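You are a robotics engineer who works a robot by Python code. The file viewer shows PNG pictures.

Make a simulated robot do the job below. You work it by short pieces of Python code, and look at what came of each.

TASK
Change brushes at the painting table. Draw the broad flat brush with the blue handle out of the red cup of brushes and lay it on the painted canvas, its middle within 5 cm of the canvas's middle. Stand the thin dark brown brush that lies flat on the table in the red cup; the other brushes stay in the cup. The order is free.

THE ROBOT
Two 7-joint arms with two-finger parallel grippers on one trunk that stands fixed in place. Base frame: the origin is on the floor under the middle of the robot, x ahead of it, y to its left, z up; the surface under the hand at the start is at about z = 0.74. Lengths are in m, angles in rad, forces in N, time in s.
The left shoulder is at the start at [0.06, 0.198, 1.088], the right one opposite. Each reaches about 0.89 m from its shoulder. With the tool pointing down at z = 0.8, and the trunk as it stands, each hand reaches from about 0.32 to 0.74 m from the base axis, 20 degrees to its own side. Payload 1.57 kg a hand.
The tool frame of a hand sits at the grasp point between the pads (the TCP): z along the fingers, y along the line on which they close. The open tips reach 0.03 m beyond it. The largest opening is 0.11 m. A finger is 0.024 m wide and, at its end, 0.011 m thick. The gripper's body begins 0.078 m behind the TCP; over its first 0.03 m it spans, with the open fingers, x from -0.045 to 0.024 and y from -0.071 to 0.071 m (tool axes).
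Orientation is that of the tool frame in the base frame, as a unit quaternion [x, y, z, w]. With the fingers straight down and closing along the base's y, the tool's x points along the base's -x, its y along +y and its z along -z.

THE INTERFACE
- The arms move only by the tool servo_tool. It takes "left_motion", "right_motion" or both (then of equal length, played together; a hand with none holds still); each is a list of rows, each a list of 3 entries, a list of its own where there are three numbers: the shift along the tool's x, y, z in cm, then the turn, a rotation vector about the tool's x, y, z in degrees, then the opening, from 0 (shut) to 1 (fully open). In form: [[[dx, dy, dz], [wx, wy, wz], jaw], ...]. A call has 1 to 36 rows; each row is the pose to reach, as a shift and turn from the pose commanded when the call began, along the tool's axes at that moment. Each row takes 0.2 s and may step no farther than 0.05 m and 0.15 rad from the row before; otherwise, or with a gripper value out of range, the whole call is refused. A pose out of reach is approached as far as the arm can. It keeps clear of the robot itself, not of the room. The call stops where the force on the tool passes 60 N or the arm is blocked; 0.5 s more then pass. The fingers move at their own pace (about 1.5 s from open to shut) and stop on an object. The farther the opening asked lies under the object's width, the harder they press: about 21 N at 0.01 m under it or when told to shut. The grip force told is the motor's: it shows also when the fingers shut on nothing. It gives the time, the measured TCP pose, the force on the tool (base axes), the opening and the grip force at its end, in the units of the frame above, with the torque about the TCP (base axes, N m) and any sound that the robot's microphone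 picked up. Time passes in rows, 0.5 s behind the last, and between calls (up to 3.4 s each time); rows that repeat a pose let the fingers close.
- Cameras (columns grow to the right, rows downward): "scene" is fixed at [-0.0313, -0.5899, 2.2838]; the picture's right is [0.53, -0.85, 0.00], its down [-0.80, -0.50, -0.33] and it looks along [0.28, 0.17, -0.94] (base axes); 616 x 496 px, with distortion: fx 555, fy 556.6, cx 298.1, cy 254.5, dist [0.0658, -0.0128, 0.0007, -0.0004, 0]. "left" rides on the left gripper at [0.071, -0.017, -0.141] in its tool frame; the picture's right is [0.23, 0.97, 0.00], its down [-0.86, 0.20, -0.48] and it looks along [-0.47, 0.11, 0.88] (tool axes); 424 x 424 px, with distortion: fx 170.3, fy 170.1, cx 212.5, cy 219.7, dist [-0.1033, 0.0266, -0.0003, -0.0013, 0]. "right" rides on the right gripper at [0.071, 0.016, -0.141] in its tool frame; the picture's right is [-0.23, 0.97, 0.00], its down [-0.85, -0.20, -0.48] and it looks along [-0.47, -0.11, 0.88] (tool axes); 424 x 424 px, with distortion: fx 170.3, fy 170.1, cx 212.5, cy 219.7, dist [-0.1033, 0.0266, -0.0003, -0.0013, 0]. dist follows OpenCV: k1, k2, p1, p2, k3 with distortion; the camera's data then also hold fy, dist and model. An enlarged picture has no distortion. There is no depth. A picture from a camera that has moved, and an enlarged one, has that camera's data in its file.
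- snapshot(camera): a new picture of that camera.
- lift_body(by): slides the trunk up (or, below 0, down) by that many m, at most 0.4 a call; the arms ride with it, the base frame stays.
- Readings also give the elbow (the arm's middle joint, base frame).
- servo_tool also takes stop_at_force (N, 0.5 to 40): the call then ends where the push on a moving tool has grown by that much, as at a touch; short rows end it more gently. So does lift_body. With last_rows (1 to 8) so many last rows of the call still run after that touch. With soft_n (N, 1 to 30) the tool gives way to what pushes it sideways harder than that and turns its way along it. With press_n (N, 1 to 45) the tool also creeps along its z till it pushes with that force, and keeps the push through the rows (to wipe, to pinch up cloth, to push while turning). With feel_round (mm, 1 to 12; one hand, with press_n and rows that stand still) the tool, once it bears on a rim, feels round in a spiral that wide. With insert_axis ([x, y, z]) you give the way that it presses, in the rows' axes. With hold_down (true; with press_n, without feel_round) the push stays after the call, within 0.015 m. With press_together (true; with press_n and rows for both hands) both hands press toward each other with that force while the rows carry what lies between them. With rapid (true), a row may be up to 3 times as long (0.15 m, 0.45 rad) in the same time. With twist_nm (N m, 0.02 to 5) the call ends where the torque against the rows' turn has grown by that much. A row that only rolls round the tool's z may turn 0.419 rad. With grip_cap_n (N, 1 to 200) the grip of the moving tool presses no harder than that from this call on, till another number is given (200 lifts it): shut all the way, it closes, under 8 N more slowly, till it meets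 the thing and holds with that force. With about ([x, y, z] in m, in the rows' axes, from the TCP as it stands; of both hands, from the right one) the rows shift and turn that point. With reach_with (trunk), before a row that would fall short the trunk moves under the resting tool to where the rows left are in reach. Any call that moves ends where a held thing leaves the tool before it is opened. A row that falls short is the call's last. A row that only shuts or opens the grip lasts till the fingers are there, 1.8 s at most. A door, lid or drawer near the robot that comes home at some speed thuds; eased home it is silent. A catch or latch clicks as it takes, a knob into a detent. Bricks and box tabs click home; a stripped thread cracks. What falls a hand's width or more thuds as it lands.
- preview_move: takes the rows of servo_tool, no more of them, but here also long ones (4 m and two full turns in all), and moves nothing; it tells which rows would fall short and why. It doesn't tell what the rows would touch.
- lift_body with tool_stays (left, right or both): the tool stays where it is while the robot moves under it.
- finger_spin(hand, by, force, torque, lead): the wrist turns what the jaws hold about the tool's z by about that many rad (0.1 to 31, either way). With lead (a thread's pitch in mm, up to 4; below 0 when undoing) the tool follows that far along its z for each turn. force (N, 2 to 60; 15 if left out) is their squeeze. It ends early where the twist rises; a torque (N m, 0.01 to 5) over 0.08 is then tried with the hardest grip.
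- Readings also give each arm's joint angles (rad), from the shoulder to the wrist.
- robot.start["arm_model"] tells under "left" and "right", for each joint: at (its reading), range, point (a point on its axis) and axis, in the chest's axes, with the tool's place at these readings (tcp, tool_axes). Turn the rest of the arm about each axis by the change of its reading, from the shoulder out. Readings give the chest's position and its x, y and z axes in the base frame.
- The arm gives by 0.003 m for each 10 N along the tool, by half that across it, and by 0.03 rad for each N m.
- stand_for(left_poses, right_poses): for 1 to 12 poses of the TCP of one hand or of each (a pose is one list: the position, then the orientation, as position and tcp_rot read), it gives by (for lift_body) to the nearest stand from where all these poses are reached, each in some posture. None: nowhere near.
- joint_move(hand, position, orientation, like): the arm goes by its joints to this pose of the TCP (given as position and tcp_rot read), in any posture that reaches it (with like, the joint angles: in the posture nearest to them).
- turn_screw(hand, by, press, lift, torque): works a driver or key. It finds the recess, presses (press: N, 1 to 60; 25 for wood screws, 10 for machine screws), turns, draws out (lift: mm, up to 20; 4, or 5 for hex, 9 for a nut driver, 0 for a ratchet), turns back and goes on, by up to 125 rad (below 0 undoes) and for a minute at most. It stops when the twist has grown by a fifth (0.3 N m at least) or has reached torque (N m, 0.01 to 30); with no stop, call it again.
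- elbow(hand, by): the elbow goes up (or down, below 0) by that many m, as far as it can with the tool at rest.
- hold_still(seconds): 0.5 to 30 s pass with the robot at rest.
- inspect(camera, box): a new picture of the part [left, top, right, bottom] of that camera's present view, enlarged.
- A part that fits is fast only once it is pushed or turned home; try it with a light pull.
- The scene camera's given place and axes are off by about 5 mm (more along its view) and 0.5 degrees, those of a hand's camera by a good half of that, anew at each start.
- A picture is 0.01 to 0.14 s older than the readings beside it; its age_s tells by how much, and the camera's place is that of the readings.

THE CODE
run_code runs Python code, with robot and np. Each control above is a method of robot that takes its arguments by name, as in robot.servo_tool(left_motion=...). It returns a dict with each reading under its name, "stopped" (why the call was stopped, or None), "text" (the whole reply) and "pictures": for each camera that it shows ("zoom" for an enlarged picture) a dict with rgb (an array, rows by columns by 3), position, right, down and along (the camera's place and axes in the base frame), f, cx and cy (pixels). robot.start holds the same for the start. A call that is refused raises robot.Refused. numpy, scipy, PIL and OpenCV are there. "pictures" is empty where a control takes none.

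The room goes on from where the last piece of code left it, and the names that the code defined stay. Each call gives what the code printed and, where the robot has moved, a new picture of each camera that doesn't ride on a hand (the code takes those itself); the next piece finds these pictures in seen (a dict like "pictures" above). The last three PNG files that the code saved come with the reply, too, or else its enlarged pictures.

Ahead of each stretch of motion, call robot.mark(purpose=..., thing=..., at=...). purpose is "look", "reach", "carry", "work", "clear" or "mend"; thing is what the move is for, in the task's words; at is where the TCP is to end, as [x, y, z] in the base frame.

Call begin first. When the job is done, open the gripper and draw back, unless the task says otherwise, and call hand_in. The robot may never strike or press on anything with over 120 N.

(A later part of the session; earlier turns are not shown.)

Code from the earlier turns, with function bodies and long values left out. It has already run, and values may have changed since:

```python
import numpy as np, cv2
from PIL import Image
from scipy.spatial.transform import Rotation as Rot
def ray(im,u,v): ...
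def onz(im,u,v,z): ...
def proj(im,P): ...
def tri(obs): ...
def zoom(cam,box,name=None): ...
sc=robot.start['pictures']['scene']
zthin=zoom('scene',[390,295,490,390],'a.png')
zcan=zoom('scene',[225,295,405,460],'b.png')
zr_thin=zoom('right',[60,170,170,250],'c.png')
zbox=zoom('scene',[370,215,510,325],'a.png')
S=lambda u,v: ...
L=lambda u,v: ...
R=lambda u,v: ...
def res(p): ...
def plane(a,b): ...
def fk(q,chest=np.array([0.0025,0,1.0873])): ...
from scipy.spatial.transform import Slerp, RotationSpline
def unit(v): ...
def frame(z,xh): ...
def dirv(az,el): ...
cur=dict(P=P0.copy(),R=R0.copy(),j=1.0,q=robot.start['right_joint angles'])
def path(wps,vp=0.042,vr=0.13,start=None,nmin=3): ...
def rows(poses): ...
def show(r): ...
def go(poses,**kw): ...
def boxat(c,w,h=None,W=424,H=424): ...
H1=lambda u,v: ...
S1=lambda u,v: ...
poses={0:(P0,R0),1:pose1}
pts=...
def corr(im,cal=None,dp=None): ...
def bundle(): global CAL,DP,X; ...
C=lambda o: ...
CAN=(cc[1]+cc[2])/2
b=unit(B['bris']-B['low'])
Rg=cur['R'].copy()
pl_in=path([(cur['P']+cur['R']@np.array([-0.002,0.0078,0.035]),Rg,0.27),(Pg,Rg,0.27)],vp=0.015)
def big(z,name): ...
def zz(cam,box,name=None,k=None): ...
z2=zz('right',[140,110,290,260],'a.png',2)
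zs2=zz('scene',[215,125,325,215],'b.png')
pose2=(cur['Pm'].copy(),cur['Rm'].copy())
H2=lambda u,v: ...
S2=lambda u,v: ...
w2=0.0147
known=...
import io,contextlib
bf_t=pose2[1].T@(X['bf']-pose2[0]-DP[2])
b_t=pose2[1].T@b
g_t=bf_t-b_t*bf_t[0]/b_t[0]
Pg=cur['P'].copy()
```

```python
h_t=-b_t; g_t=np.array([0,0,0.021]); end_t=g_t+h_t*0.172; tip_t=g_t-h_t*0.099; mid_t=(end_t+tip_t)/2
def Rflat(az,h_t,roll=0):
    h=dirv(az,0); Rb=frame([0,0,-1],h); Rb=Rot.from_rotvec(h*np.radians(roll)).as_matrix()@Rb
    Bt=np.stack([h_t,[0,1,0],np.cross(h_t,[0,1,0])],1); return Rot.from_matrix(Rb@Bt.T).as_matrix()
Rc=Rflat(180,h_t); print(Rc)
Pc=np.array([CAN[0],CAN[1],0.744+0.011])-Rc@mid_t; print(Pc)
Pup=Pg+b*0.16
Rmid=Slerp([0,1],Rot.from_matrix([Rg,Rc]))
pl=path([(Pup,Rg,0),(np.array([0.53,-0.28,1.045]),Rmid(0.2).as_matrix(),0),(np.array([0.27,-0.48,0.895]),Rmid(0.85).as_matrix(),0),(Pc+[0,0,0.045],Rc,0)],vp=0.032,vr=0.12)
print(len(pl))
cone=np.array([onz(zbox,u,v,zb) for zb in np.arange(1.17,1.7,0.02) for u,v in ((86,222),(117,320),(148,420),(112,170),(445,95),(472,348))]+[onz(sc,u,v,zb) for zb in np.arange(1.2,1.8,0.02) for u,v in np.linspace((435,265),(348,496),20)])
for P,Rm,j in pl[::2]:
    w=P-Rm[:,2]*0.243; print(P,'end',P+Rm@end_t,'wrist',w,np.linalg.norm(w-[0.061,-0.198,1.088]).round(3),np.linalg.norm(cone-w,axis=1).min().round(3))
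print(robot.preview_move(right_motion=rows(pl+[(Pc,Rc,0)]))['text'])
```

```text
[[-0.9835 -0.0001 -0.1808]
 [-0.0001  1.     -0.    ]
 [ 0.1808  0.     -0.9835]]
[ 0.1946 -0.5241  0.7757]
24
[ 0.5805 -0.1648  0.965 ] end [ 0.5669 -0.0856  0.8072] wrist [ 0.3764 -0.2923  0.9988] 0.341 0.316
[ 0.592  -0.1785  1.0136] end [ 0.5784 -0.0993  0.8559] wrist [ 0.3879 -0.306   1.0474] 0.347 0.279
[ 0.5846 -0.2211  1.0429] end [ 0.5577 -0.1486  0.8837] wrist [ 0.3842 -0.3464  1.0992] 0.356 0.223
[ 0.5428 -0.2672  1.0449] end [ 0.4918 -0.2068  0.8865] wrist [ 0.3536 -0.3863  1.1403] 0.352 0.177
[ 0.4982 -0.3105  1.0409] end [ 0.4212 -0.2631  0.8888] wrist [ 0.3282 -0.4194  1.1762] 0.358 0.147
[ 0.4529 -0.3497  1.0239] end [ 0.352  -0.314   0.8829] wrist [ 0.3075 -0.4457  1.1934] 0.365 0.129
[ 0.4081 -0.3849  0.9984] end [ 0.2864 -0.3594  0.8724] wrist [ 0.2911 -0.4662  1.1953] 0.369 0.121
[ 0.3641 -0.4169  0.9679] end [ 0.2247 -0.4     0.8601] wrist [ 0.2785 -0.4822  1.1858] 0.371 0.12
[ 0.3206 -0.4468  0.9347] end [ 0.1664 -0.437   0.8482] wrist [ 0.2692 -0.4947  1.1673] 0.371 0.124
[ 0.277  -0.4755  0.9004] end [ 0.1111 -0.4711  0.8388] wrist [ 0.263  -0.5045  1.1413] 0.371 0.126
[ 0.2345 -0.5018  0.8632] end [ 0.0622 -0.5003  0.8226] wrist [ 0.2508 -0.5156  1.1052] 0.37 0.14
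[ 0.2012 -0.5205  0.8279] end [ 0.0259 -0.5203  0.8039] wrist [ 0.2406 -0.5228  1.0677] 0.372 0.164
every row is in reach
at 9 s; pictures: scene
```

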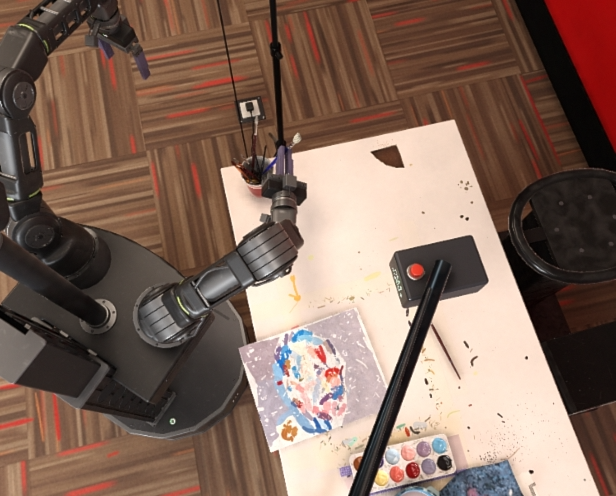

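```python
pl=path([(Pg+b*0.10,Rg,0),(Pg+b*0.13,Rg,0),(Pg+b*0.15,Rg,0),(Pg+b*0.165,Rg,0),(np.array([0.535,-0.275,1.03]),Rmid(0.17).as_matrix(),0),(np.array([0.37,-0.385,0.925]),Rmid(0.58).as_matrix(),0),(np.array([0.25,-0.48,0.86]),Rmid(0.88).as_matrix(),0),(Pc+[0,0,0.04],Rc,0)],vp=0.028,vr=0.11)
print(len(pl))
for P,Rm,j in pl[:8]+pl[8::3]:
    w=P-Rm[:,2]*0.243; print(P,'end',P+Rm@end_t,'wrist',w,np.linalg.norm(cone-w,axis=1).min().round(3))
t=robot.preview_move(right_motion=rows(pl+[(Pc,Rc,0)]))['text']; print(t)
if t.startswith('every row'):
    robot.mark(purpose='carry',thing='broad flat brush with the blue handle',at=Pc.round(3).tolist())
    r=go(pl); poses[5]=(cur['Pm'].copy(),cur['Rm'].copy())
    h5=zz('right',None,'a.png',5); zs5=zz('scene',[215,125,325,215],'b.png'); zs5c=zz('scene',[225,295,405,460],'c.png')
```

```text
27
[ 0.5785 -0.1666  0.9635] end [ 0.5649 -0.0874  0.8057] wrist [ 0.3744 -0.2941  0.9973] 0.315
[ 0.5817 -0.1737  0.9796] end [ 0.5681 -0.0946  0.8219] wrist [ 0.3776 -0.3013  1.0135] 0.301
[ 0.5866 -0.1844  1.0039] end [ 0.573  -0.1052  0.8462] wrist [ 0.3825 -0.3119  1.0377] 0.279
[ 0.5914 -0.1951  1.0282] end [ 0.5779 -0.1159  0.8704] wrist [ 0.3874 -0.3226  1.062 ] 0.258
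[ 0.5936 -0.2085  1.0451] end [ 0.5758 -0.1314  0.8868] wrist [ 0.3904 -0.3354  1.086 ] 0.237
[ 0.5788 -0.2305  1.0418] end [ 0.5493 -0.1594  0.8824] wrist [ 0.3793 -0.3553  1.1024] 0.214
[ 0.5608 -0.2501  1.0374] end [ 0.5222 -0.1836  0.878 ] wrist [ 0.3652 -0.3728  1.1131] 0.194
[ 0.5419 -0.2686  1.0322] end [ 0.4939 -0.2067  0.8735] wrist [ 0.3511 -0.3886  1.1228] 0.179
[ 0.5225 -0.2858  1.0251] end [ 0.4632 -0.2296  0.8681] wrist [ 0.3387 -0.402   1.1336] 0.166
[ 0.463  -0.327   0.9894] end [ 0.3714 -0.2867  0.8434] wrist [ 0.3073 -0.4283  1.146 ] 0.152
[ 0.404  -0.3623  0.947 ] end [ 0.2844 -0.3358  0.8192] wrist [ 0.2839 -0.4452  1.1413] 0.153
[ 0.3448 -0.4039  0.9112] end [ 0.2013 -0.389   0.8087] wrist [ 0.268  -0.4647  1.1336] 0.152
[ 0.2862 -0.4508  0.8814] end [ 0.1245 -0.4445  0.8095] wrist [ 0.2571 -0.4874  1.1198] 0.148
[ 0.2298 -0.4961  0.8454] end [ 0.0573 -0.4947  0.8056] wrist [ 0.2472 -0.5093  1.0874] 0.155
[ 0.1946 -0.5241  0.8157] end [ 0.0188 -0.524   0.795 ] wrist [ 0.2386 -0.5241  1.0546] 0.173
every row is in reach
{'stopped': None, 'time': 15.1, 'right_position': [0.1919, -0.5274, 0.816], 'right_tcp_rot': [0.002, 0.996, 0.003, -0.088], 'right_ft_force': [0.2, -0.3, 0.4], 'right_moment': [0.04, 0.02, 0.0], 'right_width': 0.0102, 'right_gripper_force': 21.2, 'right_joint angles': [0.733, 0.23, -0.368, 2.136, -0.419, 0.609, -0.724], 'right_elbow': [0.1292, -0.3737, 1.3305], 'chest position': [0.0009, -0.0009, 1.087]}
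  > right joints allow a turn about the tool's z of: [4.887, -2.443]
err mm [-2.7377 -3.3413  0.3461] deg [ 0.3216 -0.318  -0.2672]
at 15 s; pictures: scene, a.png, b.png, c.png
```

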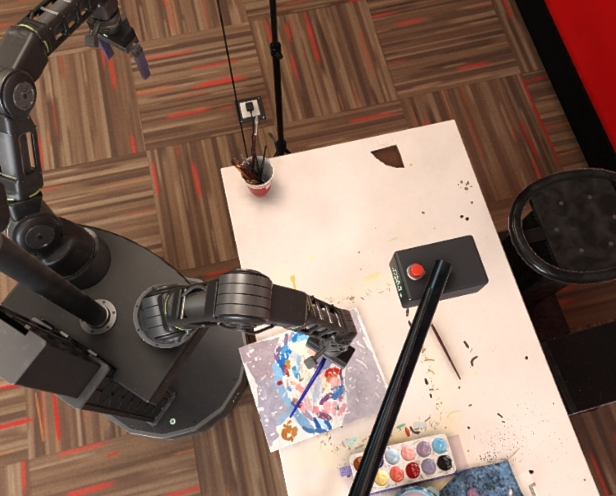

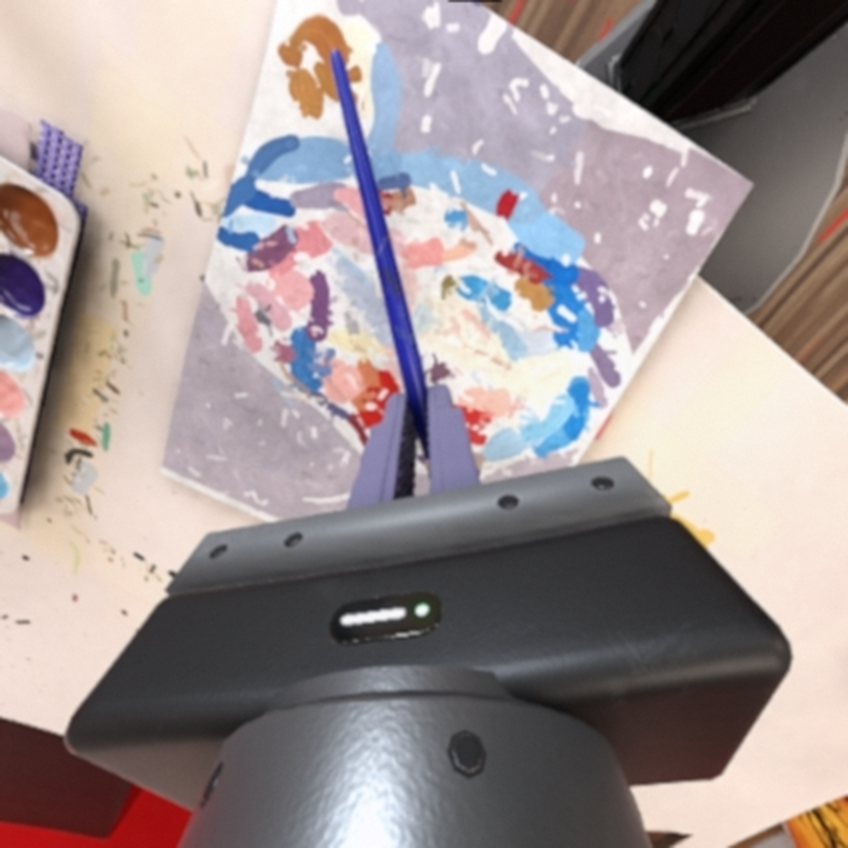

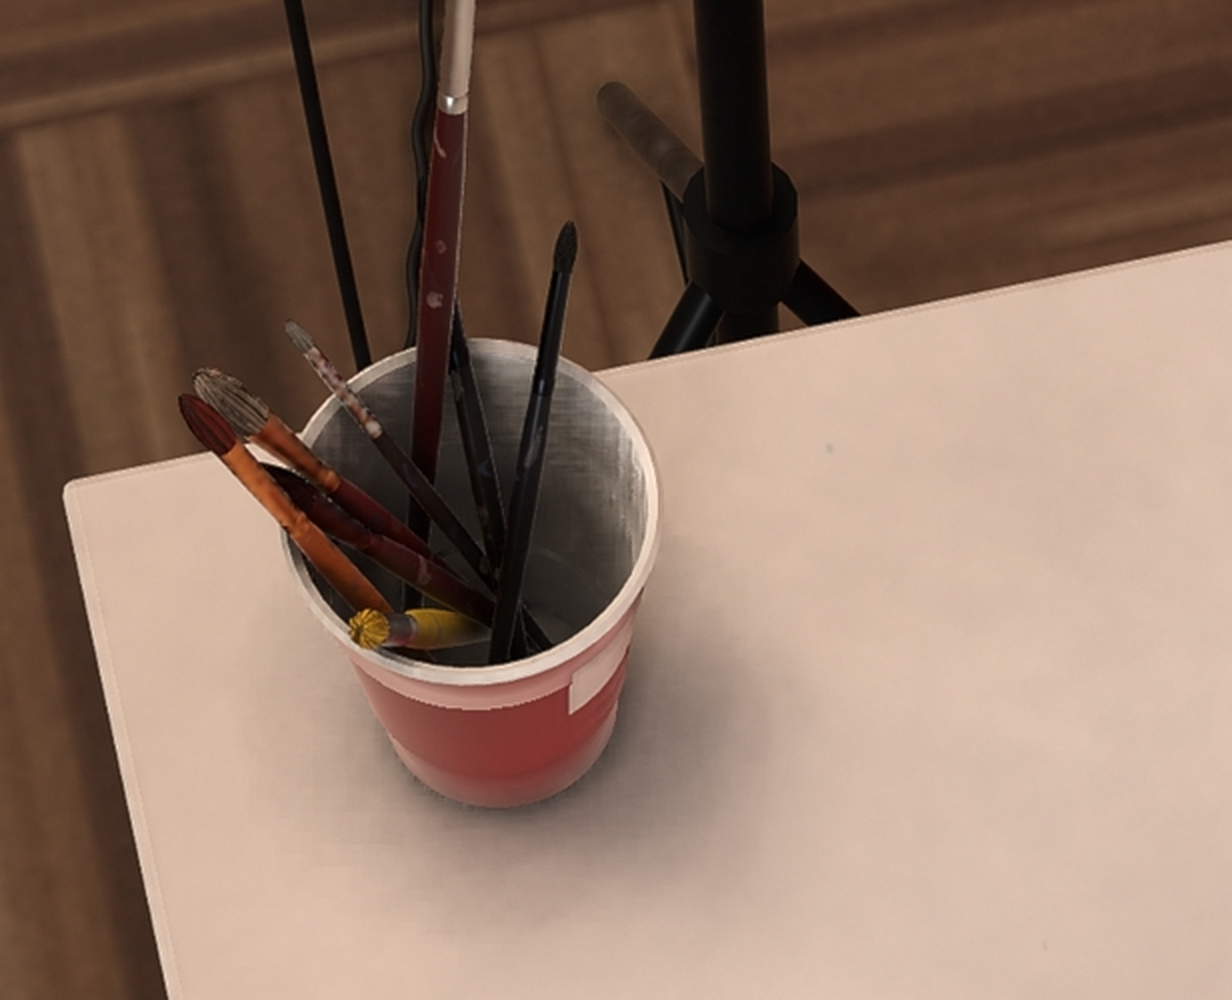

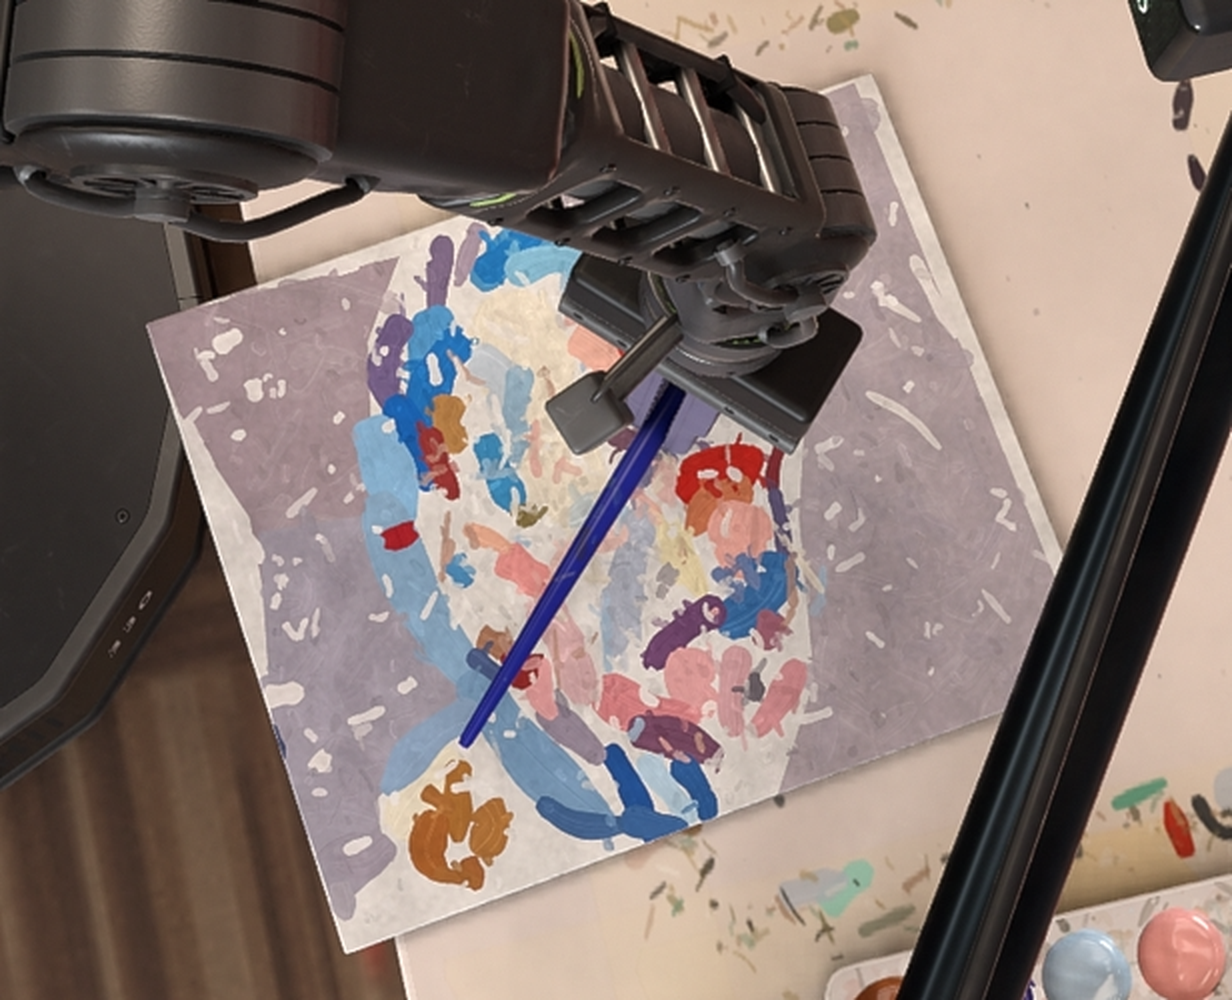

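```python
def patch(im,P,half=0.02,n=121):
    g=np.linspace(-half,half,n); xx,yy=np.meshgrid(g,g); Q=np.c_[P[0]+xx.ravel(),P[1]+yy.ravel(),np.full(n*n,P[2])]
    uv=proj(corr(im),Q).reshape(n,n,2).astype(np.float32)
    return cv2.remap(im['rgb'],uv[...,0],uv[...,1],cv2.INTER_LINEAR)
def match(imA,imB,P,half=0.025):
    n=201; a=patch(imA,P,half,n).astype(np.float32); c=patch(imB,P,half,n).astype(np.float32)
    a=cv2.GaussianBlur(a,(0,0),2);c=cv2.GaussianBlur(c,(0,0),2)
    m=cv2.matchTemplate(c,a[40:-40,40:-40],cv2.TM_CCOEFF_NORMED); _,v,_,l=cv2.minMaxLoc(m)
    d=(np.array(l)-40)*2*half/(n-1)
    return (imA,*proj(corr(imA),P)[0]),(imB,*proj(corr(imB),P+[d[0],d[1],0])[0]),v,d
def addpt(name,P,k,old=()):
    P=np.array(P,float); sn=zz('scene',boxat(proj(sc,P)[0],100,80,616,496))
    full=zz('right',None,None,k); hn=zz('right',boxat(proj(full,P)[0],80),None,k)
    oa,ob,v,d=match(sn,hn,P); print(name,round(v,2),d)
    if v>0.8:
        pts[name]=[oa,ob]
        for im in old:
            _,oc,v,d=match(sn,im,P); print('   ',round(v,2),d)
            if v>0.8: pts[name].append(oc)
for nm,(u,v,z) in dict(red=(399,536,.743),olive=(529,516,.743),purple=(705,610,.743),wh=(228,358,.743),tred=(1170,815,.738),tgreen=(850,880,.738)).items():
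    addpt(nm,onz(corr(zs5c),u/2,v/2,z),5,[s0_right])
pts['bend']=[(zs5c,466/2,745/2),(h5,336/2,50/2)]
with contextlib.redirect_stdout(io.StringIO()): bundle()
print(CAL,DP)
for n in ('red','olive','purple','wh','tred','tgreen','bend','te','tf','d1','d4','c1'):
    if n in X: print(n,X[n])
print(poses[5][1].T@(X['bend']-poses[5][0]-DP[5]),end_t)
```

```text
red 1.0 [-0.002  -0.0028]
    0.94 [-0.0003  0.    ]
olive 1.0 [-0.0023 -0.0025]
    0.89 [0. 0.]
purple 1.0 [-0.0023 -0.0018]
    0.93 [0.     0.0005]
wh 1.0 [-0.0023 -0.0033]
    0.91 [-0.0003 -0.0005]
tred 1.0 [-0.0025 -0.0005]
    0.9 [-0.0008  0.0008]
tgreen 0.99 [-0.002  -0.0015]
    0.9 [0.    0.001]
[[ 0.0008  0.0006 -0.0008  0.0017 -0.0029  0.003 ]
 [ 0.0024  0.0006 -0.0031  0.005   0.0063  0.0003]
 [-0.0025 -0.0025 -0.0035  0.0009 -0.0031  0.0006]] {0: array([-0.0008,  0.    ,  0.0007]), 1: array([-0.0001,  0.0002, -0.0013]), 2: array([ 0.0004, -0.0004,  0.0002]), 5: array([ 0.0006,  0.0005, -0.0001])}
red [ 0.085  -0.4523  0.7406]
olive [ 0.1229 -0.4967  0.7407]
purple [ 0.1294 -0.5837  0.7408]
wh [ 0.1105 -0.3443  0.7408]
tred [ 0.1622 -0.799   0.7357]
tgreen [ 0.0658 -0.6948  0.7363]
bend [ 0.0232 -0.5261  0.793 ]
te [ 0.3541 -0.8618  0.7386]
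tf [ 0.448  -0.7272  0.738 ]
d1 [ 0.4489 -0.8355  0.7327]
d4 [ 0.3016 -0.7877  0.733 ]
c1 [ 0.1045 -0.3036  0.7416]
[ 0.1627 -0.0001  0.0523] [0.1692 0.     0.0521]
at 15 s; pictures: 057_zoom.png, 058_zoom.png, 060_zoom.png
```

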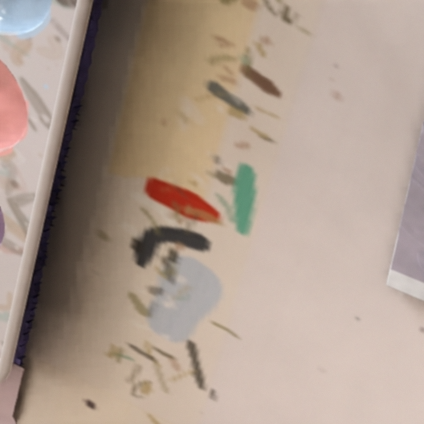

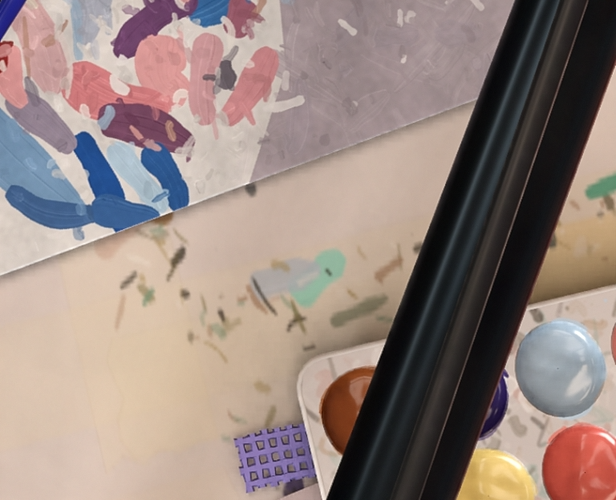

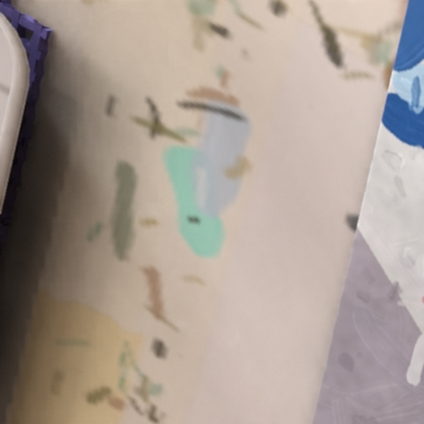

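```python
cc=[onz(corr(zcan),u,v,0.741) for u,v in ((73,161),(436,37),(172,476))]; CAN=(cc[1]+cc[2])/2; print(CAN)
Pd=np.array([0.192,-0.523,0.7725])
robot.mark(purpose='carry',thing='broad flat brush with the blue handle',at=Pd.round(3).tolist())
zs_=list(np.linspace(cur['P'][2],0.780,8)[1:])+[0.777,0.775,0.7735,0.7725]
P_=cur['P'].copy()
pl=[(P_+(Pd-P_)*(z-P_[2])/(Pd[2]-P_[2]),Rc,0.0) for z in zs_]
r=go(pl,stop_at_force=3.0)
h6=zz('right',None,'a.png'); z6=zz('right',[160,150,260,250],'b.png')
```

```text
[ 0.152  -0.5256  0.741 ]
{'stopped': "stopped in row 10 (right hand): the force on the tool changed by as much as was asked; the commanded pose now lies on the row's line, as far along as the tool got", 'time': 17.6, 'right_position': [0.1902, -0.5258, 0.7751], 'right_tcp_rot': [0.001, 0.996, 0.002, -0.088], 'right_ft_force': [-0.8, 0.2, -0.7], 'right_moment': [0.0, 0.01, -0.03], 'right_width': 0.0102, 'right_gripper_force': 20.9, 'right_joint angles': [0.789, 0.344, -0.335, 2.128, -0.433, 0.503, -0.698], 'right_elbow': [0.1491, -0.3898, 1.3137], 'chest position': [0.001, -0.0011, 1.0873]}
  > right joints allow a turn about the tool's z of: [4.887, -2.618]
  > stopped in row 10 (right hand): the force on the tool changed by as much as was asked; the commanded pose now lies on the row's line, as far along as the tool got
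err mm [-1.8 -2.8  2.6] deg [ 0.2179 -0.318  -0.1427]
at 18 s; pictures: scene, a.png, b.png
```

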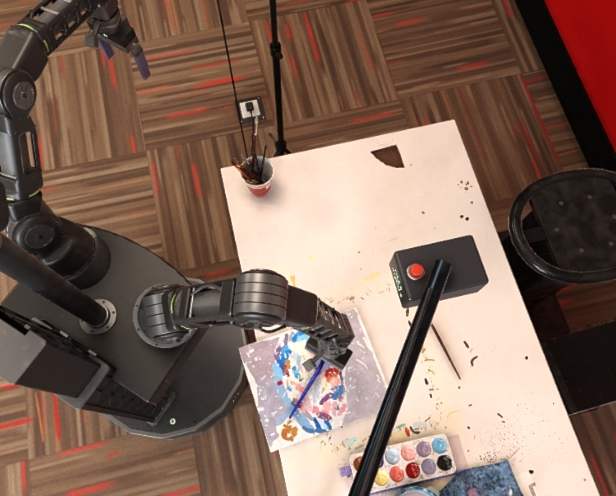

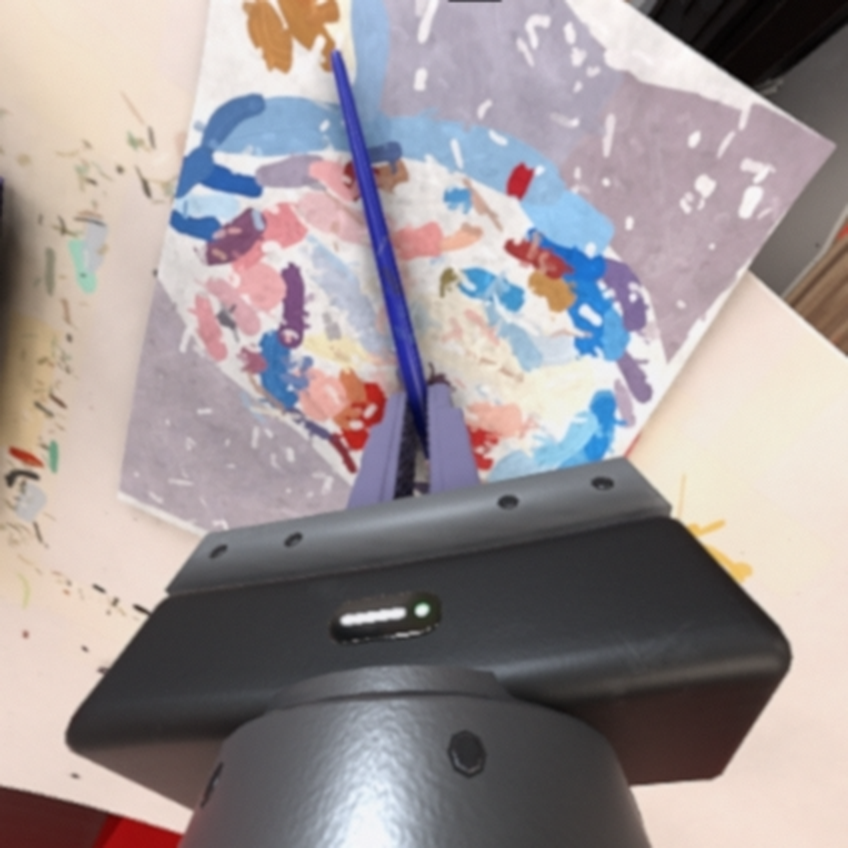

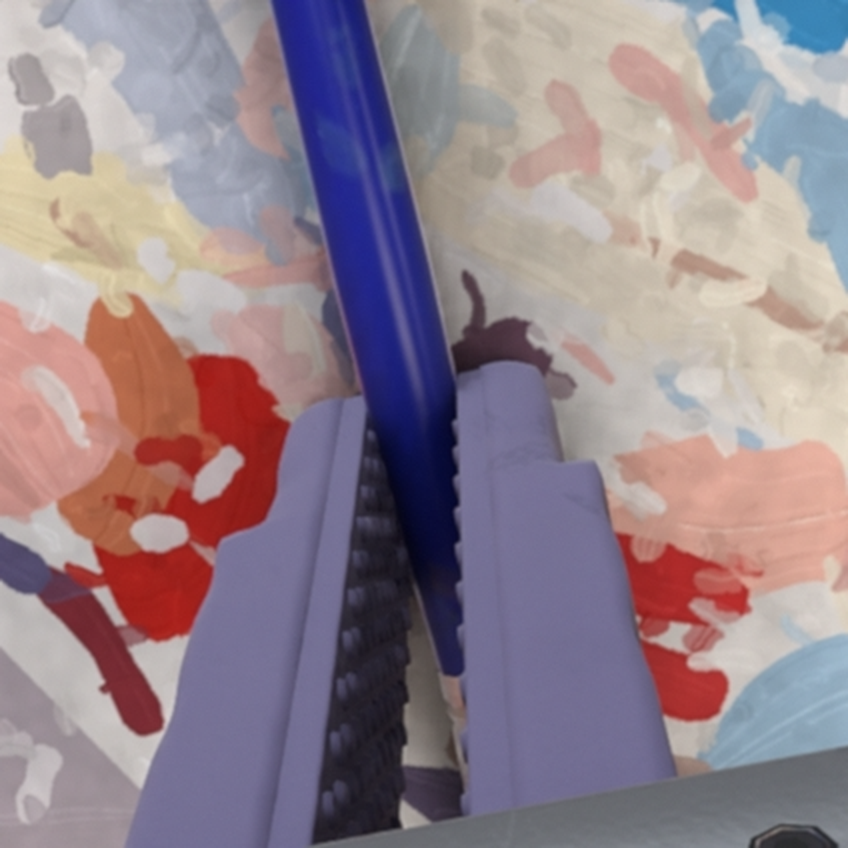

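```python
cur['P']=np.array([0.1921,-0.523,0.7748]); cur['R']=Rc.copy()
u_=unit((X['tf']-X['te'])*[1,1,0]); az=np.degrees(np.arctan2(-u_[1],-u_[0])); print(az)
T=X['te']+u_*0.154; T[2]=0.739; print(T)
for tau in (6,8,10):
  ht=np.array([np.cos(np.radians(tau)),0,np.sin(np.radians(tau))])
  for sg in (0,2,4,6):
    Rt=Rflat(az,ht,sg); Pt=T-Rt@[0,0,0.028]; w=Pt-0.243*Rt[:,2]
    pl=path([(cur['P']+[0,0,0.04],Rc,0.3),(Pt+[0,0,0.045],Rt,0.3),(Pt,Rt,0.3)])
    print(tau,sg,Rt[:,2],np.linalg.norm(w-[0.060,-0.199,1.0876]).round(4),robot.preview_move(right_motion=rows(pl))['text'][:250])
```

```text
-124.93241686022768
[ 0.4422 -0.7356  0.739 ]
6 0 [-0.0599 -0.0857 -0.9945] 0.6546 right hand would fall short: row 12, 13, 14 (row 12: joint 6 at its end (1 is at the shoulder); short by 0.006 m and 0.052 rad; no clear posture reaches the last pose from here; it does with the tool turned by [-0.157, -0.209, 0.035] rad about the ba
6 2 [-0.0314 -0.1056 -0.9939] 0.6457 every row is in reach
6 4 [-0.003  -0.1254 -0.9921] 0.6369 every row is in reach
6 6 [ 0.0254 -0.1452 -0.9891] 0.6282 every row is in reach
8 0 [-0.0797 -0.1141 -0.9903] 0.6521 right hand would fall short: row 14 (row 14: the arm is stretched; short by 0.013 m and 0.0 rad; the last pose is in reach with the trunk moved by -0.05 m; with reach_with the robot looks for a place from which the rows are in reach)
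8 2 [-0.0514 -0.1339 -0.9897] 0.6432 every row is in reach
8 4 [-0.0231 -0.1537 -0.9879] 0.6344 every row is in reach
8 6 [ 0.0052 -0.1734 -0.9848] 0.6256 every row is in reach
10 0 [-0.0994 -0.1424 -0.9848] 0.6497 every row is in reach
10 2 [-0.0713 -0.162  -0.9842] 0.6408 every row is in reach
10 4 [-0.0431 -0.1817 -0.9824] 0.632 every row is in reach
10 6 [-0.015  -0.2013 -0.9794] 0.6233 every row is in reach
at 18 s; pictures: scene
```

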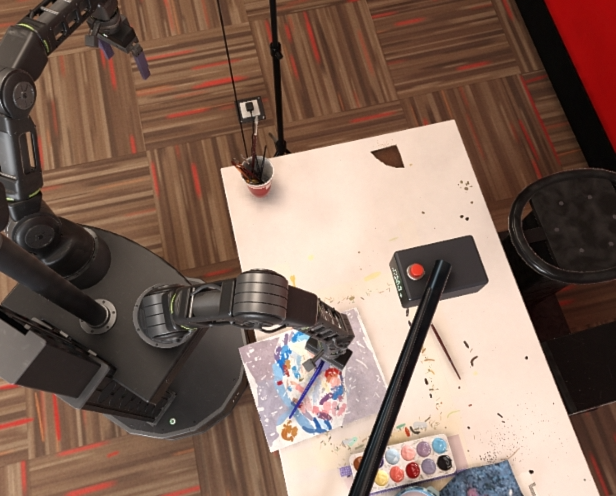

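```python
tau=8; ht=np.array([np.cos(np.radians(tau)),0,np.sin(np.radians(tau))]); Rt=Rflat(az,ht,4); Pt=T-Rt@[0,0,0.028]
robot.mark(purpose='clear',thing='broad flat brush with the blue handle',at=(cur['P']+[0,0,0.04]).round(3).tolist())
P_=cur['P'].copy()
r=go([(P_,Rc,0.3),(P_+[0,0,0.005],Rc,0.3),(P_+[0,0,0.018],Rc,0.3),(P_+[0,0,0.035],Rc,0.3)])
z7=zz('right',None,'c.png')
if not r['stopped'] and r['right_width']>0.025:
    robot.mark(purpose='reach',thing='thin dark brown brush',at=Pt.round(3).tolist())
    Rm_=Slerp([0,1],Rot.from_matrix([Rc,Rt]))
    pl=path([(np.array([0.31,-0.63,0.822]),Rm_(0.5).as_matrix(),0.27),(Pt+[0,0,0.035],Rt,0.22)],vp=0.032,vr=0.12)
    r=go(pl); poses[8]=(cur['Pm'].copy(),cur['Rm'].copy())
    h8=zz('right',None,'a.png',8); zs8=zz('scene',[225,295,405,460],'b.png')
```

```text
{'stopped': None, 'time': 19.9, 'right_position': [0.1876, -0.5249, 0.8113], 'right_tcp_rot': [0.001, 0.996, 0.003, -0.091], 'right_ft_force': [-0.7, 0.0, 0.5], 'right_moment': [0.01, -0.02, -0.02], 'right_width': 0.0333, 'right_gripper_force': 0.0, 'right_joint angles': [0.77, 0.236, -0.337, 2.145, -0.436, 0.593, -0.712], 'right_elbow': [0.127, -0.3742, 1.3378], 'chest position': [0.0009, -0.0011, 1.0873]}
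  > right joints allow a turn about the tool's z of: [4.887, -2.443]
err mm [-4.5 -1.9  1.5] deg [ 0.3319  0.0244 -0.153 ]
{'stopped': None, 'time': 23.5, 'right_position': [0.443, -0.7315, 0.8024], 'right_tcp_rot': [-0.458, 0.885, -0.063, -0.045], 'right_ft_force': [-0.4, 0.3, -0.6], 'right_moment': [-0.02, -0.01, -0.01], 'right_width': 0.024, 'right_gripper_force': 0.0, 'right_joint angles': [0.895, 1.011, -0.002, 0.677, -0.365, 1.089, -1.735], 'right_elbow': [0.2329, -0.4486, 1.1381], 'chest position': [0.002, -0.0017, 1.0888]}
  > right joints allow a turn about the tool's z of: [5.061, -1.396]
err mm [ 0.1145 -0.2429  0.74  ] deg [ 0.0432 -0.0726 -0.0582]
at 24 s; pictures: scene, c.png, a.png, b.png
```

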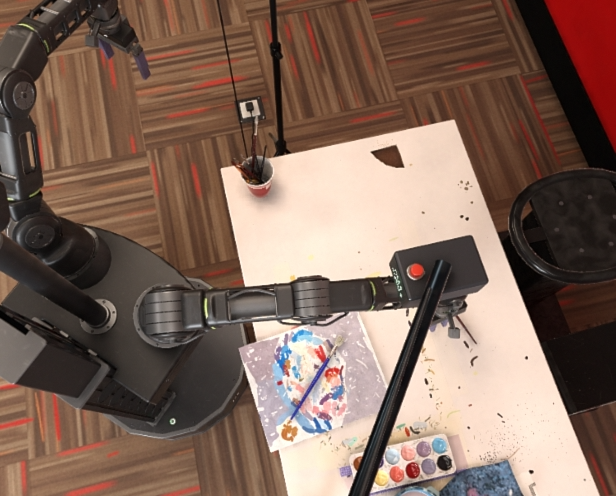

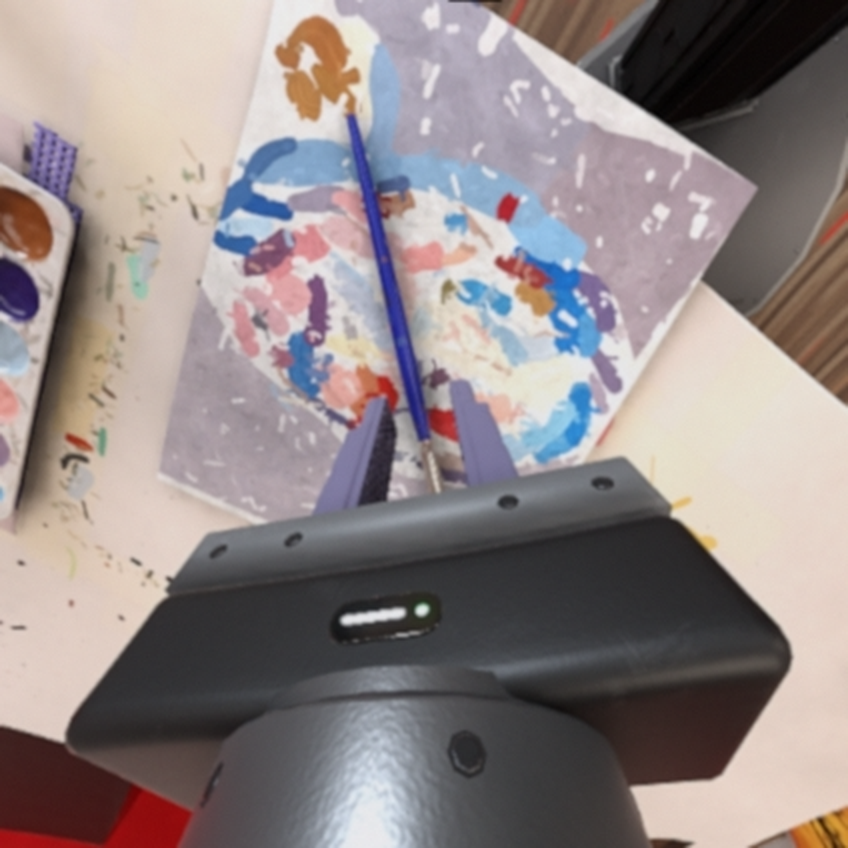

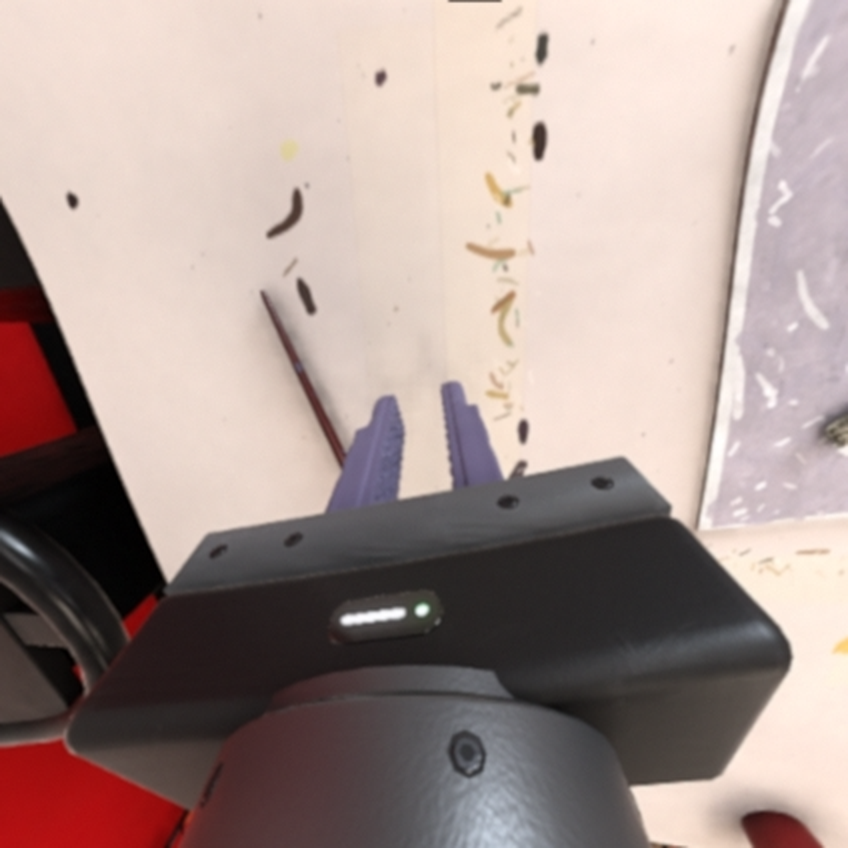

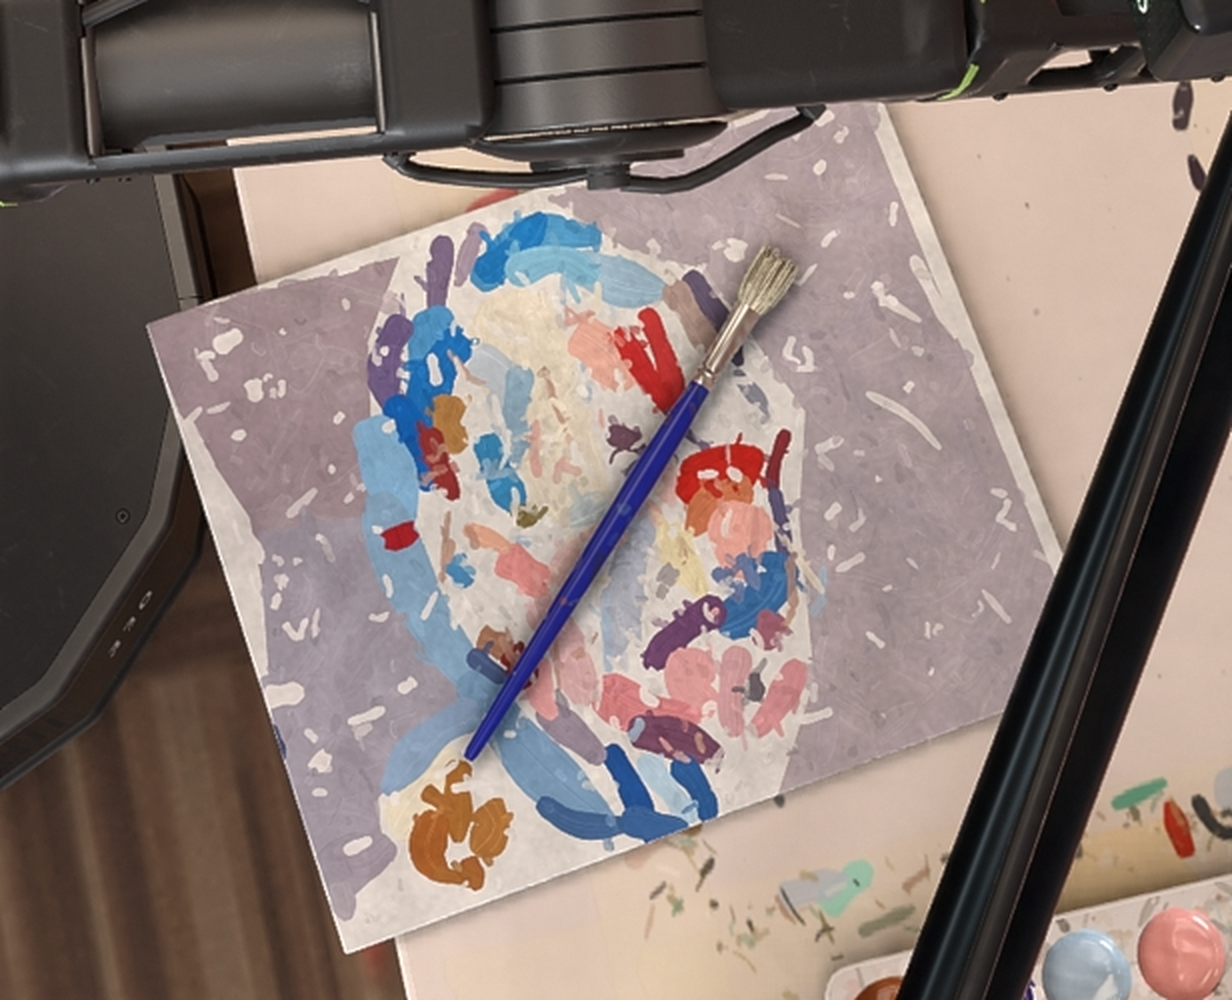

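```python
z8=zz('right',[105,125,225,245],'a.png',8); zs8t=zz('scene',[400,260,520,380],'b.png')
print(onz(corr(h8),263/2,292/2,0.739),onz(corr(h8),342/2,462/2,0.739))
for nm,(u,v) in dict(e1=(446,261),e2=(480,340),e3=(408,485),e4=(236,453)).items():
    P=onz(corr(zthin),u,v,0.736); hn=zz('right',boxat(proj(h8,P)[0],80),None,8)
    oa,ob,vv,d=match(zthin,hn,P,0.03); _,oc,v2,d2=match(zthin,zr_thin,P,0.03); print(nm,vv,d,v2,d2)
    if vv>0.8: pts[nm]=[oa,ob]+([oc] if v2>0.8 else [])
with contextlib.redirect_stdout(io.StringIO()): bundle()
print(CAL,DP)
for n in ('red','tred','e1','e2','e3','e4','te','tf'):
    if n in X: print(n,X[n])
zc8=zz('scene',[215,125,325,215],'c.png')
```

```text
[ 0.4624 -0.8553  0.739 ] [ 0.52   -0.7472  0.739 ]
e1 0.9688604474067688 [-0.0015  0.0018] 0.992433488368988 [-0.0003  0.0018]
e2 0.9982805252075195 [-0.0015  0.0015] 0.994631826877594 [-0.0003  0.0021]
e3 0.5932959914207458 [-0.012 -0.012] 0.11874675750732422 [-0.012 -0.012]
e4 0.983786404132843 [-0.0027  0.0021] 0.9785341024398804 [0.0003 0.0018]
[[ 0.0016  0.0014  0.0022  0.0022 -0.0037  0.0043]
 [ 0.0027  0.0006 -0.0032  0.0045  0.0044  0.0009]
 [-0.0025 -0.0025 -0.0034  0.0008 -0.0031  0.0006]] {0: array([-0.0012,  0.0004,  0.0009]), 1: array([-0.0002,  0.0001, -0.0014]), 2: array([ 0.0002, -0.0006,  0.0001]), 5: array([0.0005, 0.0014, 0.0004]), 8: array([ 0.0006, -0.0004, -0.0003])}
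red [ 0.0852 -0.4516  0.7418]
tred [ 0.1617 -0.7971  0.7376]
e1 [ 0.4466 -0.8334  0.7371]
e2 [ 0.4188 -0.8669  0.737 ]
e4 [ 0.3001 -0.7854  0.738 ]
te [ 0.3525 -0.8596  0.742 ]
tf [ 0.4462 -0.7257  0.7414]
at 24 s; pictures: a.png, b.png, c.png
```

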